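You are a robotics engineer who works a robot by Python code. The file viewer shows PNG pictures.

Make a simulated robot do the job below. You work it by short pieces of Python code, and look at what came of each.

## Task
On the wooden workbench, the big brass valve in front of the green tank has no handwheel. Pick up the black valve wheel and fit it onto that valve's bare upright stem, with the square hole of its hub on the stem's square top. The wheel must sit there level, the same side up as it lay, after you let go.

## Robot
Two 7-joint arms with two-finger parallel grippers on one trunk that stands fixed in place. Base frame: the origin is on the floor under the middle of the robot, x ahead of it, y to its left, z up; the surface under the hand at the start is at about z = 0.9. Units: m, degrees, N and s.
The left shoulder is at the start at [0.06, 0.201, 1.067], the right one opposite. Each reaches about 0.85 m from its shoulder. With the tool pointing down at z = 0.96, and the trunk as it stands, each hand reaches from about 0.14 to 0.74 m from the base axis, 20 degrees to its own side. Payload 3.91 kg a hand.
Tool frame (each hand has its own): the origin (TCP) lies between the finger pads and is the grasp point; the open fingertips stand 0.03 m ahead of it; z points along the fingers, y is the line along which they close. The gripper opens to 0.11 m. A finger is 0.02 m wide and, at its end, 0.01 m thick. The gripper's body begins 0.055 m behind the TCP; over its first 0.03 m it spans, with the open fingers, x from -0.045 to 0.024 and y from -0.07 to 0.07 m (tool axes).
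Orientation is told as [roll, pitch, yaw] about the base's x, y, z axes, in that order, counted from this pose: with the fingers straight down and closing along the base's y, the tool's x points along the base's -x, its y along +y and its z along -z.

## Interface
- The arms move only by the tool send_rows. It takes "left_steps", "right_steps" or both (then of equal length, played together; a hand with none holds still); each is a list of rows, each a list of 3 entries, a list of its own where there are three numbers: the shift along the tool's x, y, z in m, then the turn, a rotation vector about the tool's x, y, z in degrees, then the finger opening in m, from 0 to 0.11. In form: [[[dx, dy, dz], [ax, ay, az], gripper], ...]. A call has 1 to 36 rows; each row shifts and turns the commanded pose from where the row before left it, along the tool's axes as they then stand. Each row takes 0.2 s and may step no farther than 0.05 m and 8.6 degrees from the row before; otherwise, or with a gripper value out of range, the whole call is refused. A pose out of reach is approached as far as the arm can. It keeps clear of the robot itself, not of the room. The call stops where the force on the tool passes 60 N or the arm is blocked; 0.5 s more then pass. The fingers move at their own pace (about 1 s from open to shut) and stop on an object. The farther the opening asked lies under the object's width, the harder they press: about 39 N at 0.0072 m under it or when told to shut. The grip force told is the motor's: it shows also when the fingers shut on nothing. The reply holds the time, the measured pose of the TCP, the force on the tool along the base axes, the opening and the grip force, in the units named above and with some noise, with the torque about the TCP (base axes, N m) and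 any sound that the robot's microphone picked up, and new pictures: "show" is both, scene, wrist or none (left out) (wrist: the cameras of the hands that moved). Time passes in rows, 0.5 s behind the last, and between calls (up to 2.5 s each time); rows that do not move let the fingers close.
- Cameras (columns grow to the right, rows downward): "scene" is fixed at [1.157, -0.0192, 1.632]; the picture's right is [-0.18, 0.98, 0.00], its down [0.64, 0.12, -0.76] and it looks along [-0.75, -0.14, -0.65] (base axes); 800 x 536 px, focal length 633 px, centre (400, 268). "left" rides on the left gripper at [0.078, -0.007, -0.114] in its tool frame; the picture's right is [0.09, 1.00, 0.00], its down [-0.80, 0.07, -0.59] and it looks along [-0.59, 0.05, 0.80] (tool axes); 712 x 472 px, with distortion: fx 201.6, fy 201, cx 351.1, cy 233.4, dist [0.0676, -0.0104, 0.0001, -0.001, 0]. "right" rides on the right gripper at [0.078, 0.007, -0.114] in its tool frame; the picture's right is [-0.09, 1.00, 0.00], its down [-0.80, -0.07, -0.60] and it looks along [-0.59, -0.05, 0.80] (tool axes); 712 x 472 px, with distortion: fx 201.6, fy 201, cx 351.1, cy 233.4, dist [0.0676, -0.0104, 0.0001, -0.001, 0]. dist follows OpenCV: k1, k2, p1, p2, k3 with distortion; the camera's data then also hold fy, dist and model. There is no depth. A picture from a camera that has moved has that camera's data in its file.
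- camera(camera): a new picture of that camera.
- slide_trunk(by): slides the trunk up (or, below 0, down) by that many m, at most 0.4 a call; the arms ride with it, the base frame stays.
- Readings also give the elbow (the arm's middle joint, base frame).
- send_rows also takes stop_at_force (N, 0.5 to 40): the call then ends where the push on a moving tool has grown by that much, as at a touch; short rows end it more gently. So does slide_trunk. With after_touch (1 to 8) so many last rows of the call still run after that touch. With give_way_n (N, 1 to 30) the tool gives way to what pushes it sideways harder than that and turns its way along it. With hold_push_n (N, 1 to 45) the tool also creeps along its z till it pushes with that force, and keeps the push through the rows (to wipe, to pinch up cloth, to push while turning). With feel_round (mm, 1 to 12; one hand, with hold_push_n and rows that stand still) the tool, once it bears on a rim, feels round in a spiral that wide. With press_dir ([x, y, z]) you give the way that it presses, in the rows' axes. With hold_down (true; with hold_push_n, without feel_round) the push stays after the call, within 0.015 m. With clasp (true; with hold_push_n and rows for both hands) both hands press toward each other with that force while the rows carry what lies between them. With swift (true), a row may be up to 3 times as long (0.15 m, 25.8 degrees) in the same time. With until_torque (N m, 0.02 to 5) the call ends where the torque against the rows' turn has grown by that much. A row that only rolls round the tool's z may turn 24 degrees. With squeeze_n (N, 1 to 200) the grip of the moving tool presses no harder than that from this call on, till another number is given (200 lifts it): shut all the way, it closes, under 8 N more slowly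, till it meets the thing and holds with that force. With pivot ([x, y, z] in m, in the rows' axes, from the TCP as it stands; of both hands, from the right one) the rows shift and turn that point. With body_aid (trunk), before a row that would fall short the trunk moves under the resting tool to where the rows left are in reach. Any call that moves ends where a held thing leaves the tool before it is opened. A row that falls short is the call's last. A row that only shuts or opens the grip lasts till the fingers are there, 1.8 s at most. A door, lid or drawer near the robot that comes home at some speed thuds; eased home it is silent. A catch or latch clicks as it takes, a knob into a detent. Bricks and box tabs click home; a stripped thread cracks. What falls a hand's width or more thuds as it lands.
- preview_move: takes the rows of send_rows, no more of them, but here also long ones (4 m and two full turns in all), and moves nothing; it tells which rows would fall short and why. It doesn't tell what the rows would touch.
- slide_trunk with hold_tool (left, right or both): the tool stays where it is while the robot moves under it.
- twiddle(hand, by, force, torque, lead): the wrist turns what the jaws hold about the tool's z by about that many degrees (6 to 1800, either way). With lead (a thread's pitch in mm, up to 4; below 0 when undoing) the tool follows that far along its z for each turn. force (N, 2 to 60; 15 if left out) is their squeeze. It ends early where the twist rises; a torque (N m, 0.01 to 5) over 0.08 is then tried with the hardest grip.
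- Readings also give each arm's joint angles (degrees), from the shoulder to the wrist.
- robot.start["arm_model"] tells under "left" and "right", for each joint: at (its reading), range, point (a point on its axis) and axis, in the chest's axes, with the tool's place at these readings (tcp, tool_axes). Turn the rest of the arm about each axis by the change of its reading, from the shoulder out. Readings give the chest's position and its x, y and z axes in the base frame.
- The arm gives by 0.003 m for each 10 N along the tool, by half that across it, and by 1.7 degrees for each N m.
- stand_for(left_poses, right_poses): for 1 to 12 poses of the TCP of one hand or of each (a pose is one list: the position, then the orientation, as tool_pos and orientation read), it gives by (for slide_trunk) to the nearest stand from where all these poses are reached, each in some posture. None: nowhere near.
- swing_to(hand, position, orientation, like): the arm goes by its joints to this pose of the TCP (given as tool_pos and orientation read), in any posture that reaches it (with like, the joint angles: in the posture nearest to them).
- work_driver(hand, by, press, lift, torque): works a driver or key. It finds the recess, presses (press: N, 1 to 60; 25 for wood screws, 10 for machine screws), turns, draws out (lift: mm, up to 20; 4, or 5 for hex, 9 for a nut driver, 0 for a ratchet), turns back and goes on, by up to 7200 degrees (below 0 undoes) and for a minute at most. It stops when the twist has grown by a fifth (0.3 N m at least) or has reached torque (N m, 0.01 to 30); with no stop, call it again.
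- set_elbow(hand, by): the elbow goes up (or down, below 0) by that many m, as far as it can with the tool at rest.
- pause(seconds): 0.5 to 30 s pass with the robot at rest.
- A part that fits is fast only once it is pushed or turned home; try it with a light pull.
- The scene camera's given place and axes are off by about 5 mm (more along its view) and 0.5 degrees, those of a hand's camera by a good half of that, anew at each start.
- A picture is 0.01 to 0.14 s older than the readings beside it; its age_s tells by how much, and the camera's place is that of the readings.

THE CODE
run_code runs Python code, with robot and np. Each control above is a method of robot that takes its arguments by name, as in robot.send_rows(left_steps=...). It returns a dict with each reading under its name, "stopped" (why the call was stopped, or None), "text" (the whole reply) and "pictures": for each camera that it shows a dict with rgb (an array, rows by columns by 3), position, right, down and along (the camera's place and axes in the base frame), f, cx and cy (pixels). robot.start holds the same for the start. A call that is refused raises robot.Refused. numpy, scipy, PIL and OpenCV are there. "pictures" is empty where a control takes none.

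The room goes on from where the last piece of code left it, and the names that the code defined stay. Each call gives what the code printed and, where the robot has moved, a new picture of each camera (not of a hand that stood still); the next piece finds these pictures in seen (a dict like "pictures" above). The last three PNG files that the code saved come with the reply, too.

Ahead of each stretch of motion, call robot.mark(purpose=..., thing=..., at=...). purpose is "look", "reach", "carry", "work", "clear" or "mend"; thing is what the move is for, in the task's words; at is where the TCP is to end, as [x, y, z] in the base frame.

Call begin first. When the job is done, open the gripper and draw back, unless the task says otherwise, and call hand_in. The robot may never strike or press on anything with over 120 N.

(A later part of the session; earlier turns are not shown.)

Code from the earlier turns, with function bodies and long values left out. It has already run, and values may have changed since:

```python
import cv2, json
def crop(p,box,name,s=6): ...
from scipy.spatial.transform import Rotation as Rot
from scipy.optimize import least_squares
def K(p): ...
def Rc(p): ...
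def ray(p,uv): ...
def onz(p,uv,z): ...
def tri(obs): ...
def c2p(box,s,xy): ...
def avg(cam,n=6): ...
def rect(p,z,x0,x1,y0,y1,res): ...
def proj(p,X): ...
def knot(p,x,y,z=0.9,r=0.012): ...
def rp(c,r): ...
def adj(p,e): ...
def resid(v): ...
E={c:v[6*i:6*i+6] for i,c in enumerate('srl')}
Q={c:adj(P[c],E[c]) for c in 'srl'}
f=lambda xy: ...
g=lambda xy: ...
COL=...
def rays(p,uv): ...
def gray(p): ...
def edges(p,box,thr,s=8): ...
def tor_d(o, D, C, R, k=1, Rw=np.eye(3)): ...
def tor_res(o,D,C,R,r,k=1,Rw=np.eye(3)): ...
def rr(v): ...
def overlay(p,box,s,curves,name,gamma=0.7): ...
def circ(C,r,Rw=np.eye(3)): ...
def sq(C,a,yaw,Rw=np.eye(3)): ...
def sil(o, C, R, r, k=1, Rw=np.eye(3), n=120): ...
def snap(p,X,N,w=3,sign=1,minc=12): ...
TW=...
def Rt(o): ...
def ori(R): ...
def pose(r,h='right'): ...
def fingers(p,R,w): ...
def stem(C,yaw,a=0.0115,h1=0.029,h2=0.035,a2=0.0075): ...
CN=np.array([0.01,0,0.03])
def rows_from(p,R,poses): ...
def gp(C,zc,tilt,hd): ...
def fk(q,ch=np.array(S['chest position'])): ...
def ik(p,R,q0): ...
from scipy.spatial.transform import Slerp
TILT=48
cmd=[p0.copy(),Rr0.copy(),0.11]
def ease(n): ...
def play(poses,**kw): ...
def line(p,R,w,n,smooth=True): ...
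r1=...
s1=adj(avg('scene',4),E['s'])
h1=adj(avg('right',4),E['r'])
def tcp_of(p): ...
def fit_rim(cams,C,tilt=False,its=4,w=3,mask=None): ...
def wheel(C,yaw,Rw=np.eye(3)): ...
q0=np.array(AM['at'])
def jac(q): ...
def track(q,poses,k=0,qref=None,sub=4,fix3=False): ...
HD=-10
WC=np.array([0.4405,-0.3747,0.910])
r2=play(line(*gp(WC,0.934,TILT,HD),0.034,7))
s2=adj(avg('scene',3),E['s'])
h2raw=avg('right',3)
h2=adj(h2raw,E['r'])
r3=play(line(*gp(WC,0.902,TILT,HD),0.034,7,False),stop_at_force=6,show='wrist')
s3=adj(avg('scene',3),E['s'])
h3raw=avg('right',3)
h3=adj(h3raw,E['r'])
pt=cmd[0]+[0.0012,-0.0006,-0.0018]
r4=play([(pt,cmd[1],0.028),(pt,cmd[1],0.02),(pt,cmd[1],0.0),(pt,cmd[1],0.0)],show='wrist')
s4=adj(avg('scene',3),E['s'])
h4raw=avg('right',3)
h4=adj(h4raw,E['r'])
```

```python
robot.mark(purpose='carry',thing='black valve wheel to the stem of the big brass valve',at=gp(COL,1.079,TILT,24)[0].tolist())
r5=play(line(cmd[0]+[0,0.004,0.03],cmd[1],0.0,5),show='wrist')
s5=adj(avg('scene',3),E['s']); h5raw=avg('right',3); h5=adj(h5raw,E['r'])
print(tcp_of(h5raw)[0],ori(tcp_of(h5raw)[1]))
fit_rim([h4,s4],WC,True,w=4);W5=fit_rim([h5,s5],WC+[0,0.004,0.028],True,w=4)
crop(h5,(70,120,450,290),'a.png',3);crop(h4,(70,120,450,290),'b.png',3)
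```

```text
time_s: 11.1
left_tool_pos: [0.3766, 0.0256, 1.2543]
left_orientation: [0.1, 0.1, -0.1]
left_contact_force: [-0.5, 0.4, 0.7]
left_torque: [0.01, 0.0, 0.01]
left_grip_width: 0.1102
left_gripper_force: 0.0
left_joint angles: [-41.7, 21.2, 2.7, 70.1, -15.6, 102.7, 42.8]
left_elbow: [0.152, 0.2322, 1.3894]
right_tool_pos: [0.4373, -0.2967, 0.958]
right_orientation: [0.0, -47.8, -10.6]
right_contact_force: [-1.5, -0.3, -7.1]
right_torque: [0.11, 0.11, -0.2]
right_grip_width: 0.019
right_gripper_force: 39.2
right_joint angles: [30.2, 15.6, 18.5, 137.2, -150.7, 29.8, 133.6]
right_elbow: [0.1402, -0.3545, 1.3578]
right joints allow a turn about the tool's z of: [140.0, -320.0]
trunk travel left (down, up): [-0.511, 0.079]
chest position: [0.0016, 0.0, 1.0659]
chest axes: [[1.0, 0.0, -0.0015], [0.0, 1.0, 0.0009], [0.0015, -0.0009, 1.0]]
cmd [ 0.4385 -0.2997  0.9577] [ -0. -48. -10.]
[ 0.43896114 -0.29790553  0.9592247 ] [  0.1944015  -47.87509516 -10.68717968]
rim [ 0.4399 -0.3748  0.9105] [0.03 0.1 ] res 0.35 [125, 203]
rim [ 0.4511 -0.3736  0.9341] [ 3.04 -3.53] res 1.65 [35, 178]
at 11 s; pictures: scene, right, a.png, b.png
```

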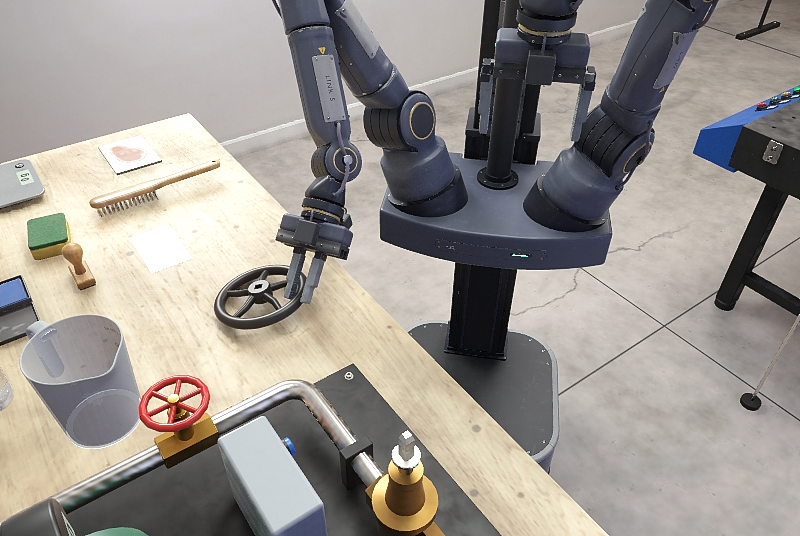

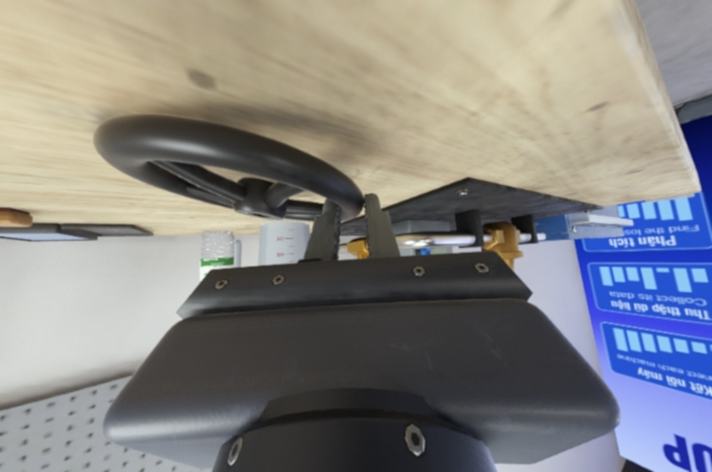

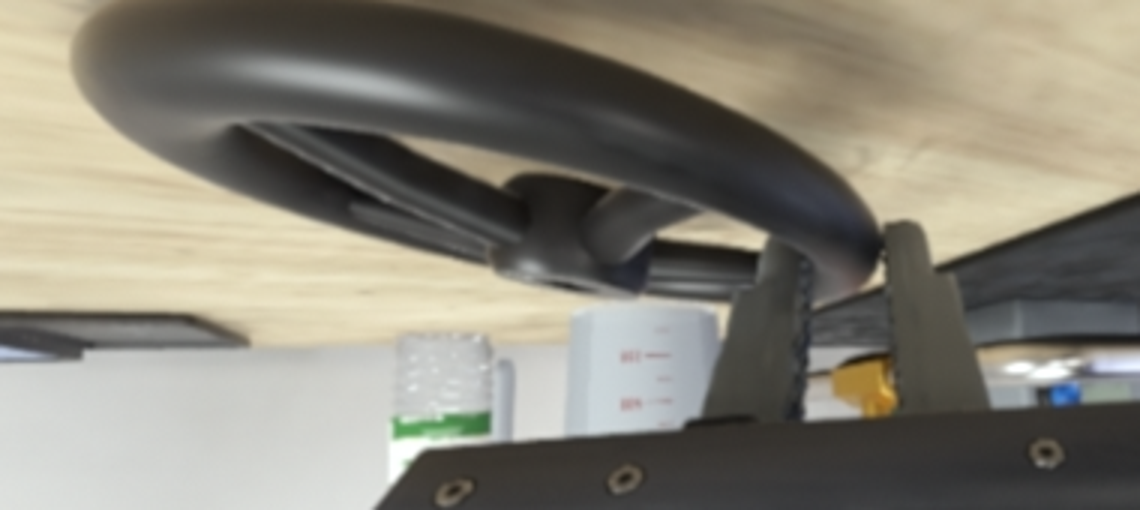

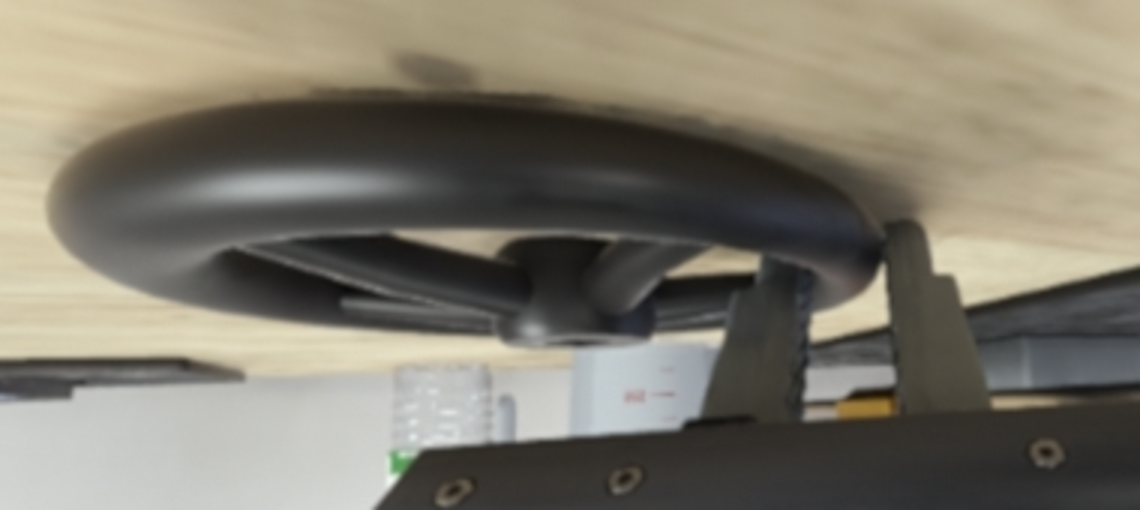

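```python
def wood_edges(p,C):
    X=np.r_[circ(C+[0,0,0.012],0.066),circ(C-[0,0,0.005],0.066)];uv=proj(p,circ(C,0.070))
    im=p['rgb'].astype(float);g=im[...,:2].mean(2)
    m=np.zeros(g.shape,np.uint8);cv2.fillPoly(m,[np.clip(uv,-500,1500).round().astype(np.int32)],1)
    wood=((im[...,0]-im[...,2])>14)&(g>115)
    s=6;G=cv2.resize(g,None,fx=s,fy=s,interpolation=cv2.INTER_LINEAR)
    Wd=cv2.resize(cv2.dilate(cv2.erode(wood.astype(np.uint8),np.ones((2,2))),np.ones((5,5))),None,fx=s,fy=s,interpolation=cv2.INTER_NEAREST)
    thr=(np.median(g[wood&(m>0)])+np.percentile(g[m>0],12))/2+5
    cs,_=cv2.findContours((G>thr).astype(np.uint8),cv2.RETR_LIST,cv2.CHAIN_APPROX_NONE)
    pts=np.concatenate([c[::s,0] for c in cs]);ok=(Wd[pts[:,1],pts[:,0]]>0)&(m[pts[:,1]//s,pts[:,0]//s]>0)&(pts[:,0]>3*s)
    return (pts[ok]+0.5)/s-0.5
def spoke_chain(v,yaw,n=14):
    # v: lat0,z0, r1,ph1,z1, z2, a0,a1,a2,k
    P0=np.array([0.014,v[0],v[1]]);P1=np.array([v[2],v[3],v[4]]);P2=np.array([0.070,v[10],v[5]])
    t=np.linspace(0,1,n)[:,None];X=np.r_[P0+(P1-P0)*t,P1+(P2-P1)*t];a=np.r_[v[6]+(v[7]-v[6])*t[:,0],v[7]+(v[8]-v[7])*t[:,0]]
    return np.concatenate([X@Rot.from_euler('z',yaw+180+72*i,degrees=True).as_matrix().T for i in range(5)]),np.tile(a,5)
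def chain_res(o,D,X,a,k):
    sc_=np.array([1,1,1/k]);D2=D*sc_;D2/=np.linalg.norm(D2,axis=1)[:,None];Y=(X-o)*sc_
    t=D2@Y.T;d=np.sqrt(np.clip((Y**2).sum(1)[None]-t**2,1e-14,None))-a;i=d.argmin(1);ar=np.arange(len(i))
    nv=D2*t[ar,i][:,None]-Y[i];nv/=np.linalg.norm(nv,axis=1)[:,None];return d[ar,i]/np.linalg.norm(nv*sc_,axis=1)
views=[]
for p,C,yi in ((Q['s'],TW[:3],0),(Q['r'],TW[:3],0),(Q['l'],TW[:3],0),(s1,WC,1),(h1,WC,1),(h2,WC,1)):
    C=fit_rim([p],C,w=4)[:3] if yi else C
    e=wood_edges(p,C);D=rays(p,e);o=p['position']
    ok=(tor_res(o,D,C,*TW[3:])>0.002)
    hubX=np.concatenate([circ(C+[0,0,z],0.017) for z in np.linspace(-0.005,0.0184,10)])
    ok&=chain_res(o,D,hubX,np.zeros(len(hubX)),1)>0.002
    views.append((p,C,yi,D[ok]));print(ok.sum())
def fs(u):
    out=[]
    for p,C,yi,D in views:
        X,a=spoke_chain(u,13+u[11]*yi);out.append(chain_res(p['position'],D,X+C,a,u[9]))
    return np.concatenate(out)*1000
u0=np.array([0,0.01,0.04,0.004,0.005,0,0.0048,0.0045,0.004,1.3,-0.001,-1])
s=least_squares(fs,u0,loss='cauchy',f_scale=0.4,x_scale=[.001]*9+[.1,.001,1]);SP=s.x;print(SP.round(4),np.median(abs(s.fun)))
def spoke_curves(C,yaw,Rw=np.eye(3)):
    X,a=spoke_chain(SP,yaw);T=X+np.outer(a*SP[9],[0,0,1]);B=X-np.outer(a*SP[9],[0,0,1])
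    return [Y[i*28:(i+1)*28]@Rw.T+C for i in range(5) for Y in (T,B)]
overlay(h1,(0,60,300,210),4,spoke_curves(views[4][1],13+SP[11])+wheel(views[4][1],13+SP[11]),'a.png')
```

```text
252
153
165
rim [ 0.4422 -0.3738  0.913 ] [0. 0.] res 0.31 [224]
242
rim [ 0.4427 -0.3758  0.9089] [0. 0.] res 0.17 [122]
238
rim [ 0.4418 -0.3756  0.9095] [0. 0.] res 0.2 [164]
227
[-0.0005  0.0077  0.0389  0.0037  0.0048 -0.0003  0.0067  0.0059  0.0056  0.9041 -0.0007  0.2497] 0.5480970579054976
at 11 s; pictures: a.png
```

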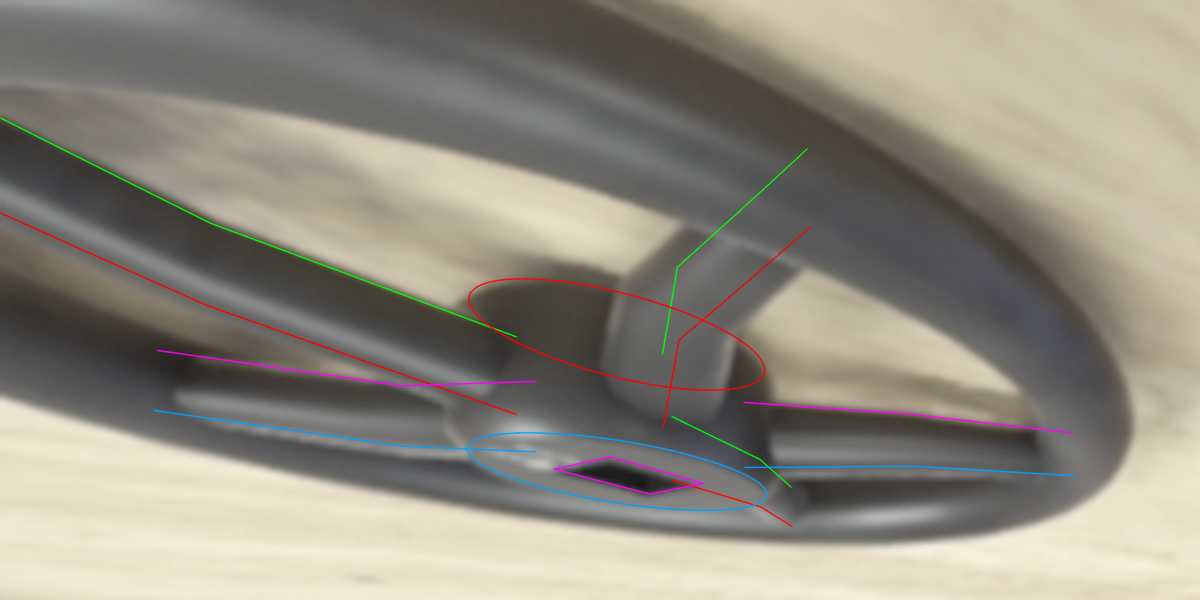

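```python
SP2=SP.copy();SP2[6:10]=[0.0057,0.0055,0.0052,1];SP2[1]=0.008
def boxd(Y,lo,hi):
    q=np.maximum(lo-Y,Y-hi);return np.linalg.norm(np.clip(q,0,None),axis=1)+np.minimum(q.max(1),0)
def clear(hd,xc,zc,w,tilt=48,yaw=13,det=False):
    R=Rt([0,-tilt,hd]);h=np.radians(hd);p=np.array([xc*np.cos(h),xc*np.sin(h),zc])-R@CN
    X,a=spoke_chain(SP2,yaw,30);Y=(X-p)@R;Y[:,1]=abs(Y[:,1])
    d=np.minimum(boxd(Y,np.array([-.01,w/2,-.05]),np.array([.01,w/2+.01,.03])),boxd(Y,np.array([-.01,w/2,-.05]),np.array([.01,w/2+.016,.014])))-a
    return d.reshape(5,-1).min(1) if det else d.min()
for hd in (-29,-26,-23,-20,-17,-14):
    row=[]
    for xc in (-0.011,-0.009,-0.007,-0.005,-0.003,-0.001):
        zs=np.arange(-0.008,0.02,0.0002)
        z=next(z for z in zs if min(clear(hd,xc,z,w) for w in (0.036,0.042,0.05))>0)
        row.append((round(z*1000,1),round((0.0184-(z-xc*np.tan(np.radians(48))))*1000,1)))
    print(hd,np.array(row).tolist())
W5=None
def fit_rim2(cams,v,its=5,w=4):
    v=np.array(v,float)
    for it in range(its):
        Rw=Rot.from_rotvec([v[3],v[4],0]).as_matrix();D=[]
        for p in cams:
            X,N=sil(p['position'],v[:3],*TW[3:],Rw);uv=proj(p,X);H,W=p['rgb'].shape[:2]
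            m=(uv[:,0]>6)&(uv[:,0]<W-6)&(uv[:,1]>6)&(uv[:,1]<H-6)
            uv,ok,_=snap(p,X[m],N[m],w);D.append(rays(p,uv[ok]))
        def f(v):
            Rw=Rot.from_rotvec([v[3],v[4],0]).as_matrix()
            return np.concatenate([tor_res(p['position'],d,v[:3],*TW[3:],Rw) for p,d in zip(cams,D)])*1000
        s=least_squares(f,v,loss='cauchy',f_scale=0.4,x_scale=[.001]*3+[.01]*2);v=s.x
    print('rim',v[:3].round(4),np.degrees(v[3:]).round(2),'res',np.median(abs(s.fun)).round(2),[len(d) for d in D]);return v
W5=fit_rim2([h5,s5],[0.441,-0.368,0.9245,0.2,-0.035],w=6)
overlay(s5,(200,230,350,350),8,wheel(W5[:3],13,Rot.from_rotvec([W5[3],W5[4],0]).as_matrix()),'a.png')
```

```text
-29 [[9.4, -3.2], [7.6, 0.8], [5.8, 4.8], [6.6, 6.2], [8.8, 6.3], [11.0, 6.3]]
-26 [[8.0, -1.8], [6.2, 2.2], [4.4, 6.2], [5.4, 7.4], [7.6, 7.5], [10.0, 7.3]]
-23 [[6.4, -0.2], [4.6, 3.8], [2.8, 7.8], [4.4, 8.4], [6.6, 8.5], [8.8, 8.5]]
-20 [[5.0, 1.2], [3.2, 5.2], [3.2, 7.4], [5.6, 7.2], [7.8, 7.3], [10.0, 7.3]]
-17 [[7.4, -1.2], [5.6, 2.8], [4.4, 6.2], [6.6, 6.2], [8.8, 6.3], [11.0, 6.3]]
-14 [[9.2, -3.0], [7.4, 1.0], [5.6, 5.0], [7.6, 5.2], [9.8, 5.3], [12.0, 5.3]]
rim [ 0.4403 -0.3681  0.9242] [11.03 -2.6 ] res 0.93 [142, 219]
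at 11 s; pictures: a.png
```

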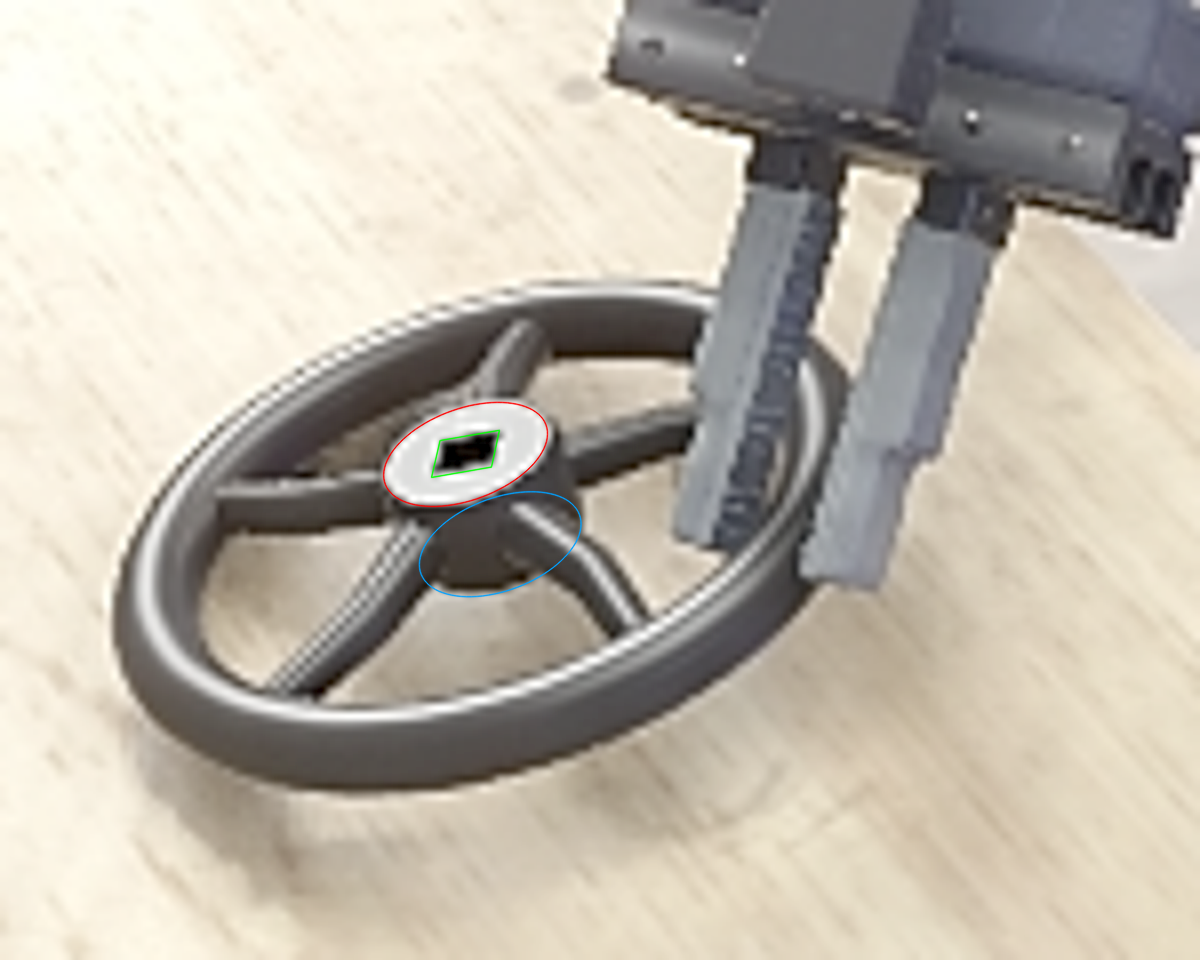

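```python
def hp(C,zc,hd,xc=-0.003,tilt=TILT):
    R=Rt([0,-tilt,hd]);h=np.radians(hd);return np.array([C[0]+xc*np.cos(h),C[1]+xc*np.sin(h),zc])-R@CN,R
pd=np.array([0.4385,-0.302,0.9283])
robot.mark(purpose='mend',thing='lay the black valve wheel flat again, to grip it by the hub',at=pd.tolist())
pa=line(pd,cmd[1],0.0,7)+[(pd,cmd[1],0.034)]*2
r6=play(pa,show='wrist')
s6=adj(avg('scene',2),E['s']);h6=adj(avg('right',2),E['r'])
W6=fit_rim2([s6,h6],[*WC,0,0],w=5)
ph,Rh=hp(W6,0.938,-23)
sl=Slerp([0,1],Rot.from_matrix([cmd[1],Rh]));sm=lambda t:(lambda u:u*u*(3-2*u))(np.clip(t,0,1))
pb=[]
for t in np.arange(1,12)/11:
    a=sm((t-0.27)/0.73);b=sm(t/0.5)
    pb.append((np.r_[cmd[0][:2]+(ph-cmd[0])[:2]*a,cmd[0][2]+(ph[2]-cmd[0][2])*b],sl(a).as_matrix(),0.034+0.014*a))
print(track(np.array(r6['right_joint angles']),pb).round());print(robot.preview_move(right_steps=rows_from(cmd[0],cmd[1],pb))['text'])
```

```text
time_s: 13.1
left_tool_pos: [0.3764, 0.0259, 1.2542]
left_orientation: [0.0, 0.1, -0.1]
left_contact_force: [0.3, 0.1, -0.1]
left_mean force: [0.17, -0.07, -0.28]
left_torque: [-0.02, 0.0, 0.0]
left_grip_width: 0.1102
left_gripper_force: 0.0
left_joint angles: [-41.6, 21.2, 2.7, 70.1, -15.6, 102.7, 42.8]
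left_elbow: [0.152, 0.2322, 1.3894]
right_tool_pos: [0.4394, -0.3011, 0.9298]
right_orientation: [-0.4, -48.1, -10.1]
right_contact_force: [-0.1, 0.6, 0.3]
right_mean force: [0.14, -0.09, -0.22]
right_torque: [-0.01, 0.01, 0.03]
right_grip_width: 0.0335
right_gripper_force: 0.0
right_joint angles: [33.6, 22.5, 19.4, 137.4, -158.1, 36.0, 137.2]
right_elbow: [0.1682, -0.3748, 1.3375]
right joints allow a turn about the tool's z of: [140.0, -310.0]
trunk travel left (down, up): [-0.511, 0.079]
chest position: [0.0014, 0.0002, 1.0659]
chest axes: [[1.0, 0.0, -0.0013], [0.0, 1.0, 0.0007], [0.0013, -0.0007, 1.0]]
cmd [ 0.4385 -0.302   0.9283] [ -0. -48. -10.]
rim [ 0.4432 -0.3721  0.911 ] [-0.2   0.13] res 0.35 [228, 141]
[[  34.   22.   19.  137. -159.   34.  137.]
 [  34.   20.   19.  137. -157.   32.  136.]
 [  33.   18.   19.  137. -155.   30.  135.]
 [  32.   15.   19.  136. -152.   28.  134.]
 [  32.   14.   18.  136. -150.   27.  133.]
 [  32.   13.   17.  136. -149.   27.  133.]
 [  33.   13.   16.  136. -149.   28.  133.]
 [  33.   13.   16.  135. -148.   28.  133.]
 [  34.   12.   15.  135. -147.   28.  134.]
 [  34.   12.   15.  135. -146.   28.  134.]
 [  34.   12.   14.  135. -146.   28.  134.]]
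every row is in reach
at 13 s; pictures: scene, right
```

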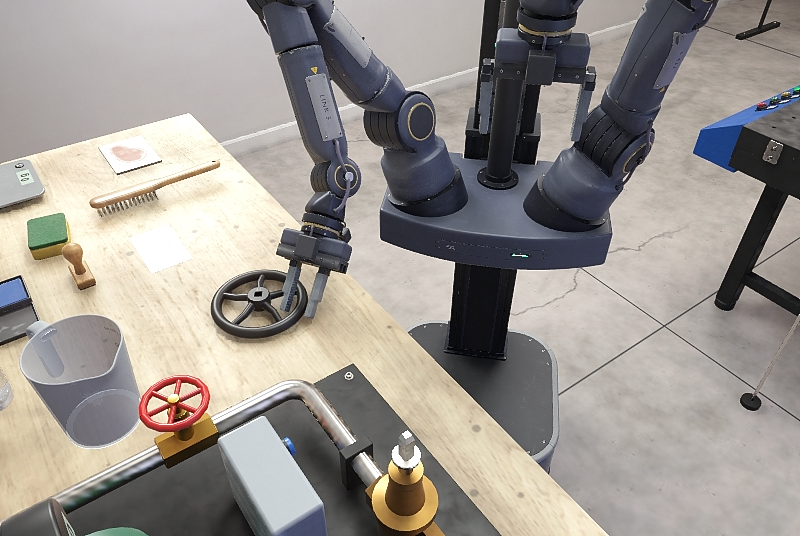

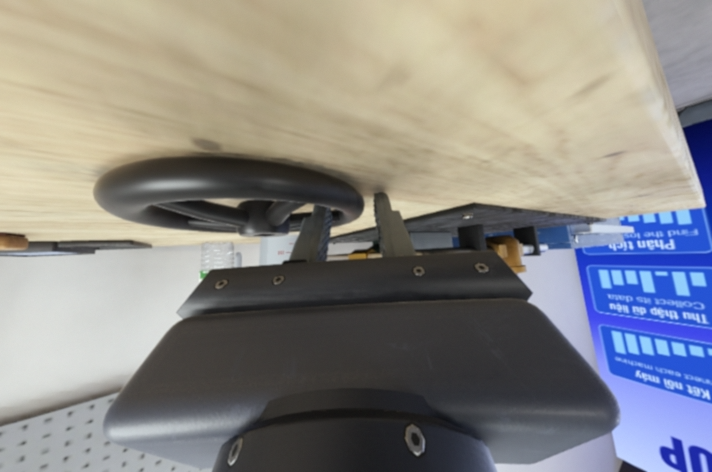

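```python
robot.mark(purpose='reach',thing='hub of the black valve wheel',at=hp(W6,0.917,-23)[0].tolist())
r7=play(pb,show='wrist')
s7=adj(avg('scene',3),E['s']);h7raw=avg('right',3);h7=adj(h7raw,E['r']);T7=tcp_of(h7raw);print(T7[0],ori(T7[1]))
W7=fit_rim2([s7,h7],W6,w=5);Ch=fit_rim([h7],W7[:3])[:3];Cs=fit_rim([s7],W7[:3])[:3]
def fit_yaw(p,C,y0,Rw=np.eye(3)):
    e=wood_edges(p,C);D=rays(p,e);o=p['position'];ok=(tor_res(o,D,C,*TW[3:])>0.002)
    hubX=np.concatenate([circ(C+[0,0,z],0.0184) for z in np.linspace(-0.005,0.0184,10)]);ok&=chain_res(o,D,hubX,np.zeros(len(hubX)),1)>0.002
    def f(u):
        X,a=spoke_chain(SP,u[0]);return chain_res(o,D[ok],X@Rw.T+C,a+u[1],SP[9])*1000
    s=least_squares(f,[y0,0],loss='cauchy',f_scale=0.4,x_scale=[1,.001]);print('yaw',s.x.round(4),np.median(abs(s.fun)).round(2));return s.x[0]
fit_yaw(h7,Ch,13);fit_yaw(s7,Cs,13);fit_yaw(Q['s'],TW[:3],13);fit_yaw(Q['r'],TW[:3],13);fit_yaw(Q['l'],TW[:3],13)
Rz=Rot.from_euler('z',-23,degrees=True).as_matrix()
print('corner rel wheel (hand cam)',Rz.T@(T7[0]+T7[1]@CN-Ch),' both',Rz.T@(T7[0]+T7[1]@CN-W7[:3]))
overlay(h7,(230,70,470,270),5,fingers(*T7,r7['right_grip_width'])+wheel(Ch,13),'a.png')
overlay(s7,(200,220,350,350),8,fingers(*T7,r7['right_grip_width'])+wheel(W7[:3],13),'b.png')
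```

```text
time_s: 15.8
left_tool_pos: [0.3765, 0.0259, 1.2542]
left_orientation: [0.0, 0.1, -0.1]
left_contact_force: [-0.2, 0.3, -0.4]
left_torque: [-0.01, 0.01, -0.03]
left_grip_width: 0.1102
left_gripper_force: 0.0
left_joint angles: [-41.6, 21.2, 2.7, 70.1, -15.6, 102.6, 42.8]
left_elbow: [0.152, 0.2322, 1.3894]
right_tool_pos: [0.4255, -0.3636, 0.9658]
right_orientation: [-0.1, -48.2, -23.3]
right_contact_force: [-0.3, 0.1, 0.1]
right_torque: [-0.01, 0.03, -0.04]
right_grip_width: 0.0494
right_gripper_force: 0.1
right_joint angles: [34.4, 12.0, 15.7, 135.5, -145.1, 29.7, 133.5]
right_elbow: [0.1168, -0.3518, 1.366]
right joints allow a turn about the tool's z of: [130.0, -330.0]
trunk travel left (down, up): [-0.511, 0.079]
chest position: [0.0014, 0.0002, 1.0659]
chest axes: [[1.0, 0.0, -0.0013], [0.0, 1.0, 0.0007], [0.0013, -0.0007, 1.0]]
cmd [ 0.4261 -0.3648  0.9655] [ -0. -48. -23.]
[ 0.42577232 -0.36363948  0.96649609] [  0.09596242 -48.15105759 -23.43436715]
rim [ 0.4423 -0.3728  0.91  ] [0.13 0.81] res 0.65 [217, 190]
rim [ 0.4449 -0.3743  0.9086] [0. 0.] res 0.2 [182]
rim [ 0.4443 -0.3715  0.9122] [0. 0.] res 0.31 [201]
yaw [13.8195  0.0002] 0.47
yaw [13.95 -0.  ] 0.34
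yaw [13.0981 -0.0001] 2.24
yaw [12.8171  0.    ] 0.5
yaw [13.1739  0.0001] 0.44
corner rel wheel (hand cam) [-0.00607803  0.00230085  0.03047065]  both [-0.003135    0.00195124  0.02902777]
at 16 s; pictures: scene, right, a.png, b.png
```

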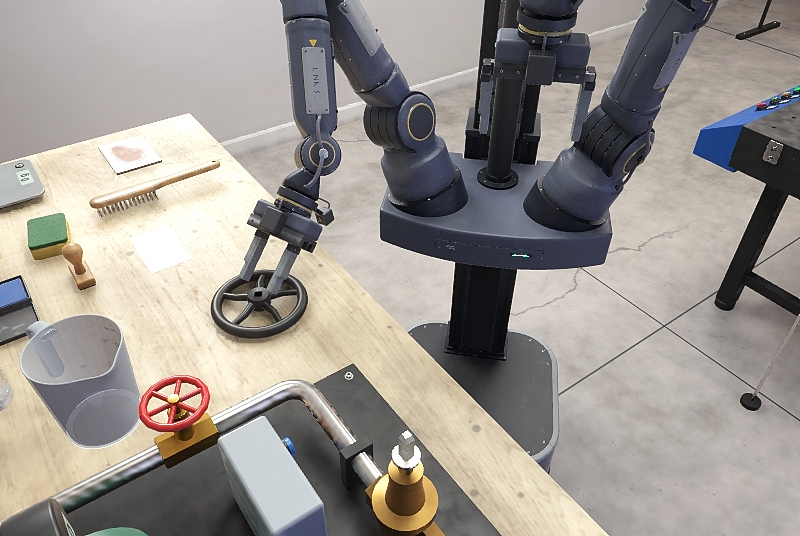

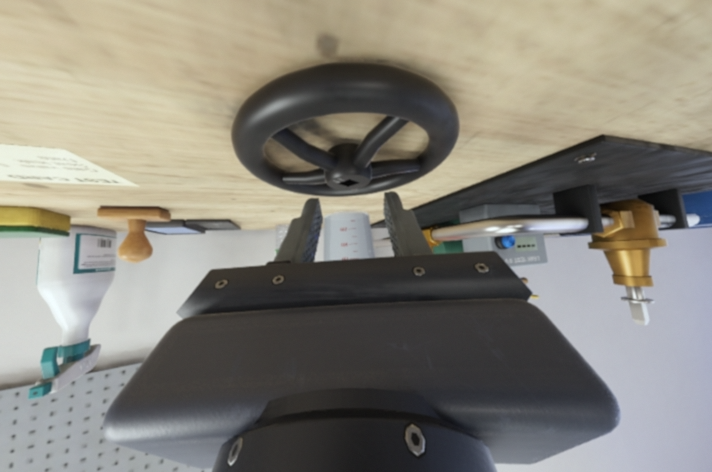

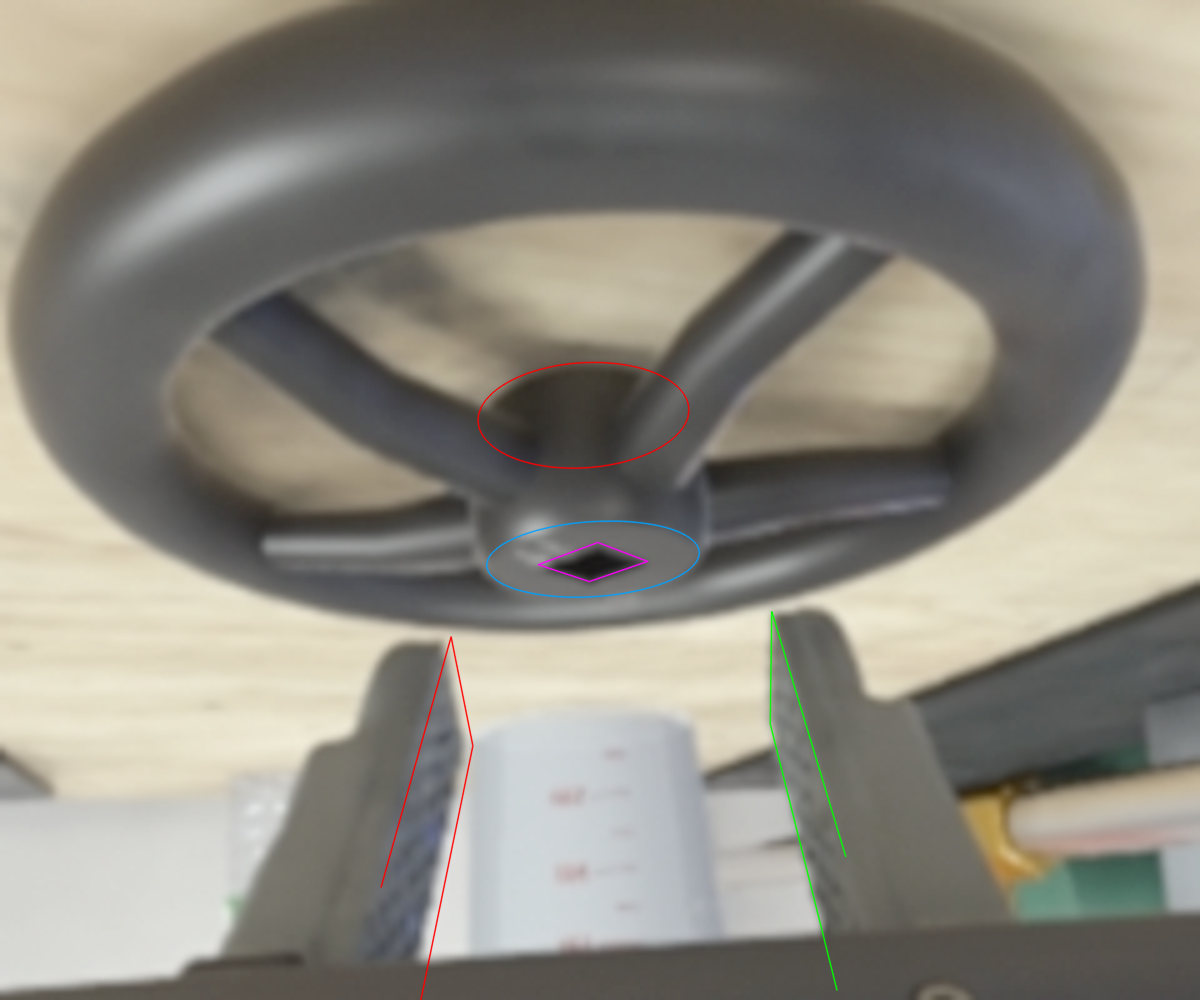

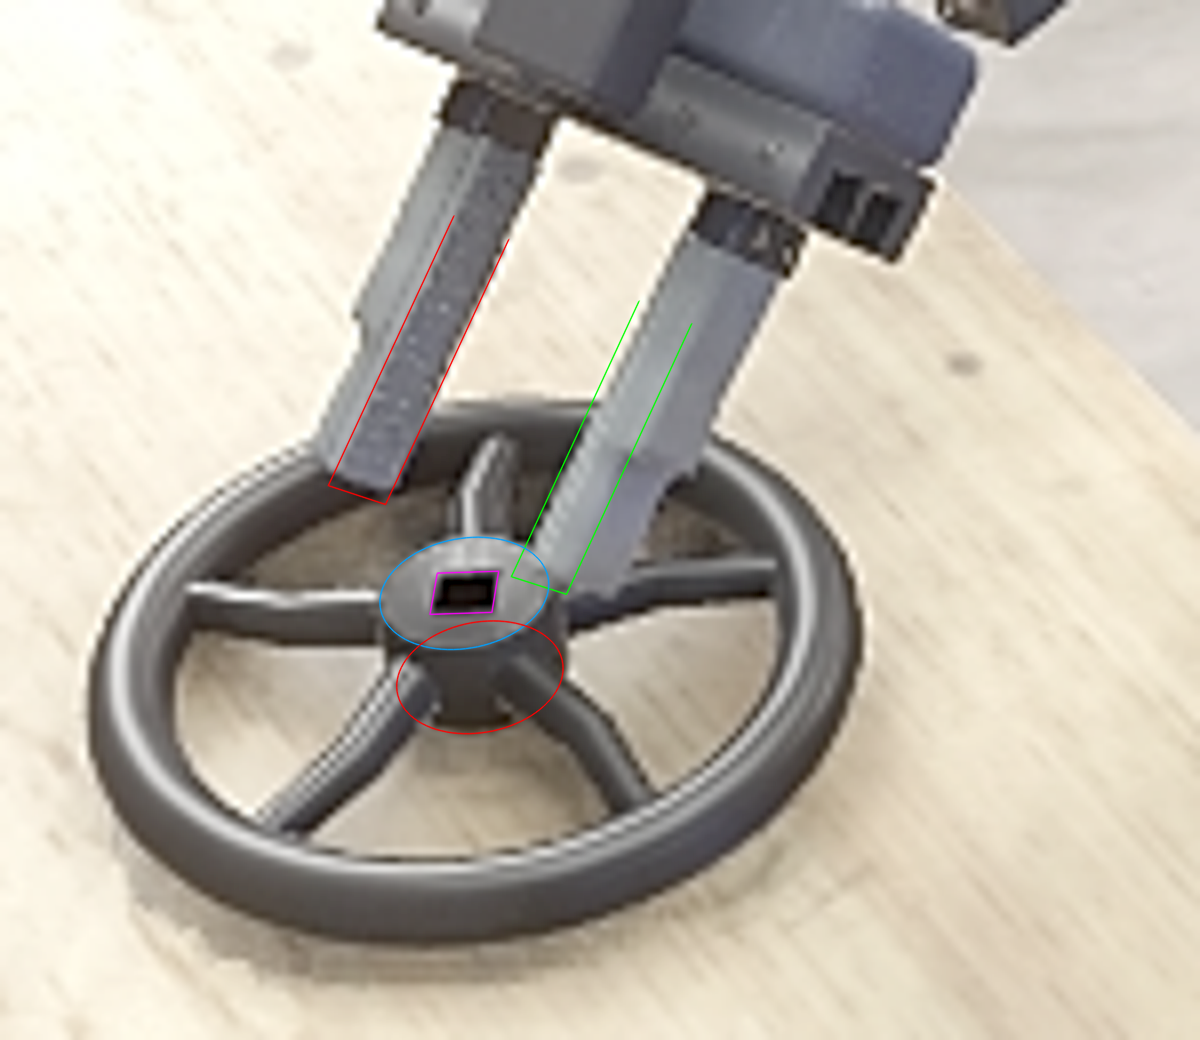

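```python
crop(h7,(600,265,680,345),'c.png',10)
cn=cmd[0]+cmd[1]@CN+Rz@[0.002,-0.0015,-0.0235];Rn=Rt([0,-48,-22])
pa=line(cn-Rn@CN+[0,0,0.013],Rn,0.044,3,False)+[(cn-Rn@CN+[0,0,z],Rn,0.044) for z in (0.009,0.006,0.0035,0.0015,0)]
r8=play(pa,stop_at_force=4,show='wrist')
s8=adj(avg('scene',3),E['s']);h8raw=avg('right',3);h8=adj(h8raw,E['r']);T8=tcp_of(h8raw);print(T8[0],ori(T8[1]))
W8=fit_rim2([s8,h8],W7,w=5);Ch=fit_rim([h8],W7[:3])[:3]
print('corner rel wheel (hand cam)',Rz.T@(T8[0]+T8[1]@CN-Ch),' both',Rz.T@(T8[0]+T8[1]@CN-W8[:3]))
overlay(h8,(280,160,420,270),8,fingers(*T8,r8['right_grip_width'])+wheel(Ch,14),'a.png')
crop(s8,(215,255,305,330),'b.png',12)
```

```text
time_s: 17.9
left_tool_pos: [0.3765, 0.0258, 1.2542]
left_orientation: [0.0, 0.1, -0.1]
left_contact_force: [-0.3, 0.1, 0.0]
left_torque: [-0.03, -0.02, 0.01]
left_grip_width: 0.1102
left_gripper_force: 0.1
left_joint angles: [-41.6, 21.2, 2.7, 70.1, -15.6, 102.6, 42.8]
left_elbow: [0.152, 0.2322, 1.3894]
right_tool_pos: [0.425, -0.364, 0.943]
right_orientation: [-0.2, -48.1, -22.2]
right_contact_force: [-0.1, 0.7, -0.3]
right_torque: [-0.02, 0.0, -0.01]
right_grip_width: 0.044
right_gripper_force: 0.1
right_joint angles: [37.8, 17.1, 16.6, 135.6, -153.3, 33.2, 138.3]
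right_elbow: [0.1382, -0.3688, 1.3504]
right joints allow a turn about the tool's z of: [140.0, -320.0]
trunk travel left (down, up): [-0.511, 0.079]
chest position: [0.0014, 0.0001, 1.0659]
chest axes: [[1.0, 0.0, -0.0013], [0.0, 1.0, 0.0008], [0.0013, -0.0008, 1.0]]
cmd [ 0.4273 -0.3673  0.942 ] [  0. -48. -22.]
[ 0.4268719  -0.3661528   0.94294438] [  0.04830576 -48.08674759 -22.21242545]
rim [ 0.4426 -0.3725  0.9103] [-0.32  0.61] res 0.5 [211, 149]
rim [ 0.4452 -0.3747  0.9093] [0. 0.] res 0.18 [145]
corner rel wheel (hand cam) [-0.00461592  0.00097139  0.00619364]  both [-0.001333   -0.00009018  0.00515656]
at 18 s; pictures: scene, right, c.png, a.png, b.png
```

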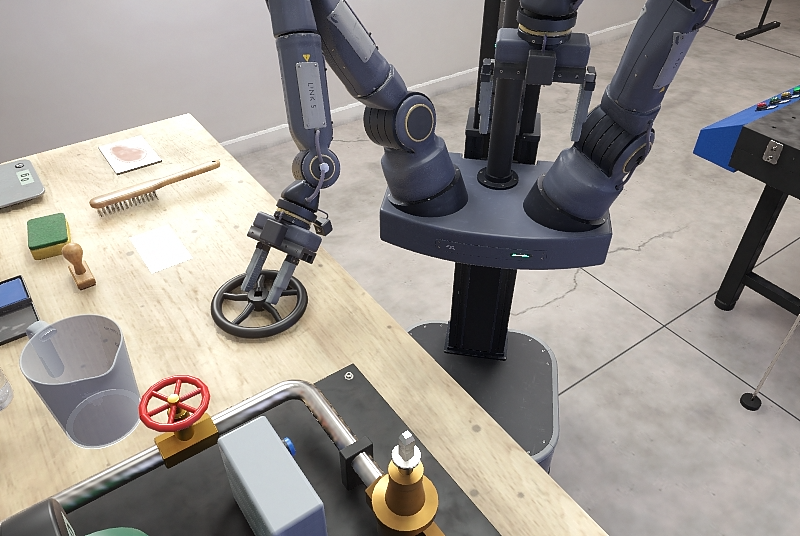

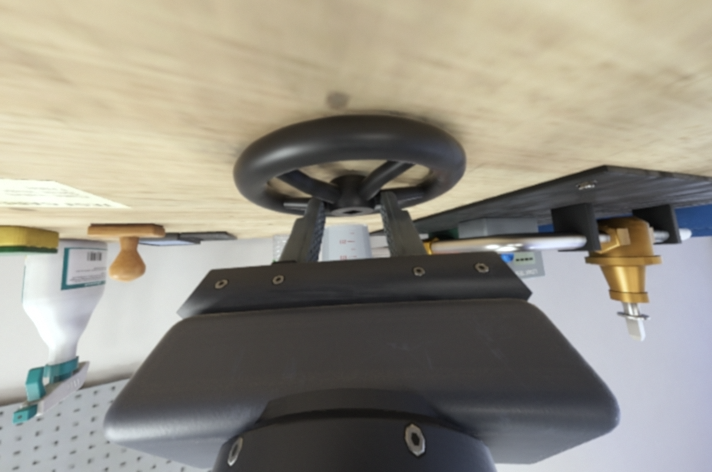

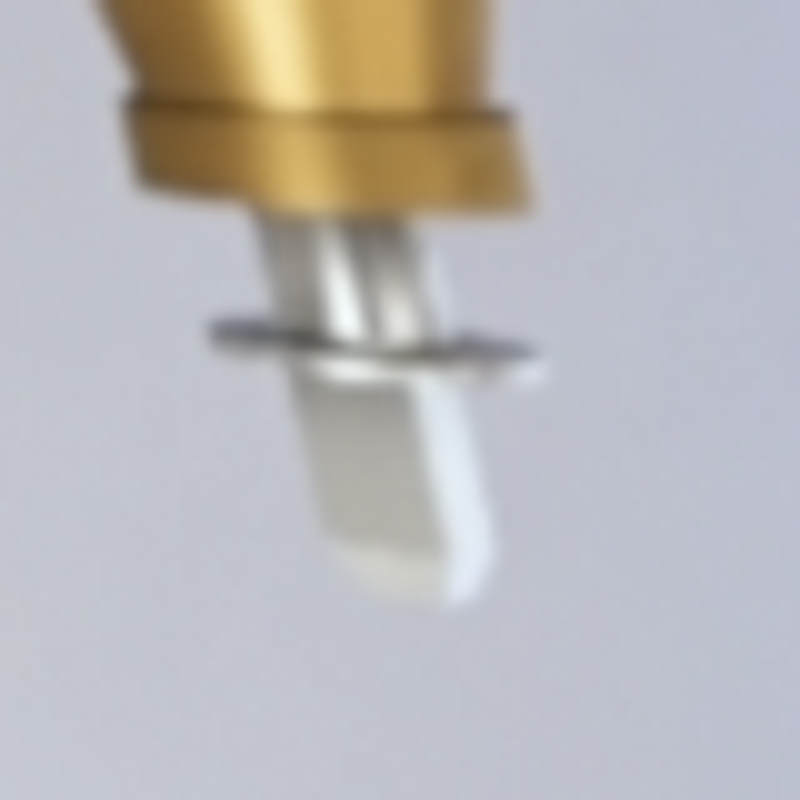

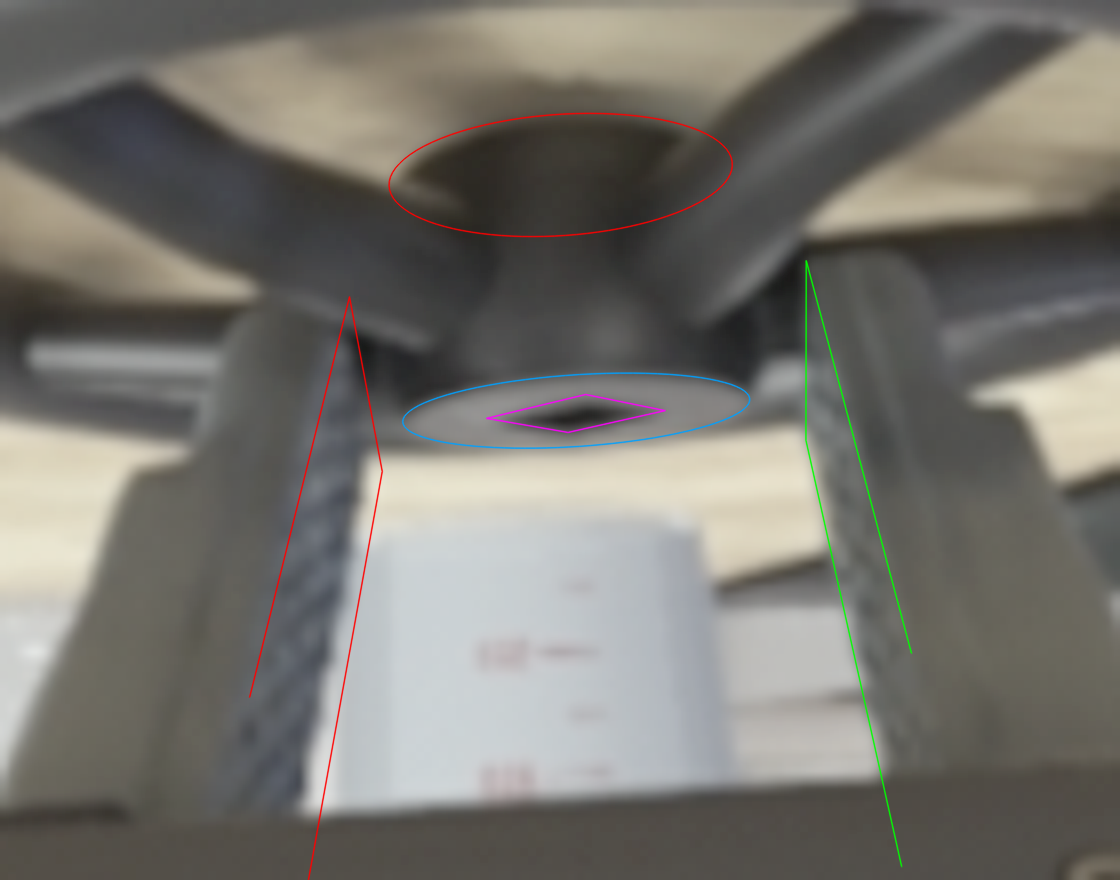

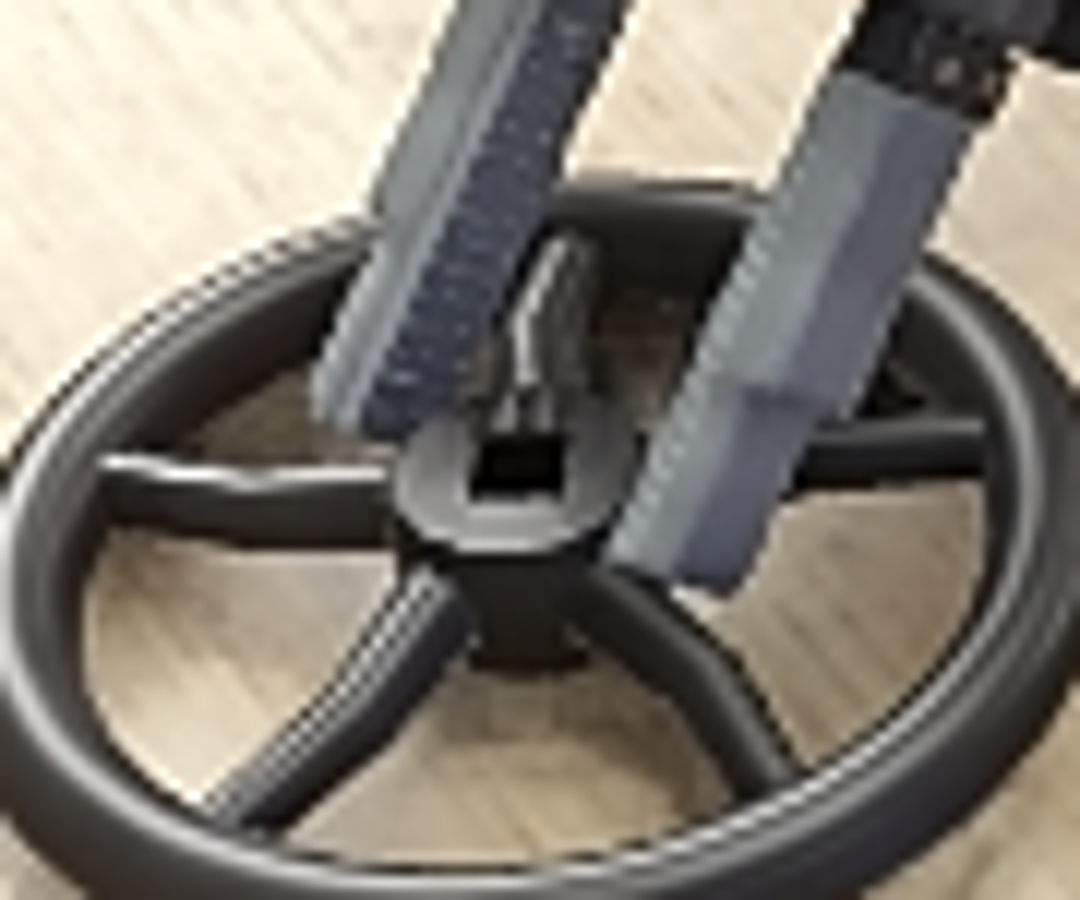

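```python
print('collar',tri([(Q['s'],c2p((385,424),20,(428,620))),(h7,c2p((600,265),10,(378,358)))]))
print('top',tri([(Q['s'],c2p((385,424),20,(437,210))),(h7,c2p((600,265),10,(420,592)))]))
rows=[[[0,0,0.0007],[0,0,0],0.044]]*5+[[[0,0,-0.0006],[0,0,0],0.044],[[0,0,0],[0,0,0],0.0],[[0,0,0],[0,0,0],0.0]]
r9=robot.send_rows(right_steps=rows,stop_at_force=3,after_touch=3,show='wrist');print(r9['text'])
s9=adj(avg('scene',3),E['s']);h9raw=avg('right',3);h9=adj(h9raw,E['r']);T9=tcp_of(h9raw);print(T9[0],ori(T9[1]))
W9=fit_rim2([s9,h9],W8,w=5);Ch=fit_rim([h9],W8[:3])[:3]
print('corner rel wheel (hand cam)',Rz.T@(T9[0]+T9[1]@CN-Ch),' both',Rz.T@(T9[0]+T9[1]@CN-W9[:3]))
overlay(h9,(280,160,420,270),8,fingers(*T9,r9['right_grip_width'])+wheel(Ch,14),'a.png')
crop(s9,(215,255,305,330),'b.png',12)
```

```text
collar (array([ 0.80000313, -0.07188016,  1.08192702]), [array([-1.7,  0.7]), array([2.1, 0.5])])
top (array([ 0.80050449, -0.07222191,  1.11646553]), [array([-2.1,  0.9]), array([2.7, 0.7])])
time_s: 20.6
left_tool_pos: [0.3766, 0.0261, 1.2541]
left_orientation: [0.0, 0.1, -0.1]
left_contact_force: [1.0, 0.5, 1.2]
left_mean force: [0.17, -0.06, -0.23]
left_torque: [-0.03, 0.01, 0.04]
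left_grip_width: 0.1102
left_gripper_force: 0.1
left_joint angles: [-41.6, 21.2, 2.7, 70.0, -15.6, 102.7, 42.8]
left_elbow: [0.152, 0.2322, 1.3894]
right_tool_pos: [0.4267, -0.3663, 0.9421]
right_orientation: [-0.3, -48.0, -21.9]
right_contact_force: [-1.2, 1.9, -0.2]
right_mean force: [-1.29, 1.76, 0.38]
right_torque: [-0.18, 0.19, -0.04]
right_grip_width: 0.0371
right_gripper_force: 38.8
right_joint angles: [38.0, 17.3, 16.6, 135.4, -153.6, 33.0, 138.2]
right_elbow: [0.1387, -0.3699, 1.3498]
right joints allow a turn about the tool's z of: [140.0, -320.0]
a touch in row 5; it went on from row 6
trunk travel left (down, up): [-0.511, 0.079]
chest position: [0.0013, 0.0004, 1.0659]
chest axes: [[1.0, 0.0, -0.0012], [0.0, 1.0, 0.0005], [0.0012, -0.0005, 1.0]]
[ 0.42726384 -0.36560466  0.94252253] [ -0.15664438 -47.98859076 -22.02583033]
rim [ 0.4423 -0.373   0.9103] [-0.07  0.53] res 0.48 [210, 157]
rim [ 0.4451 -0.3736  0.9094] [0. 0.] res 0.22 [143]
corner rel wheel (hand cam) [-0.00390967  0.00058663  0.0056136 ]  both [-0.00113865  0.00112749  0.00474435]
at 21 s; pictures: scene, right, a.png, b.png
```

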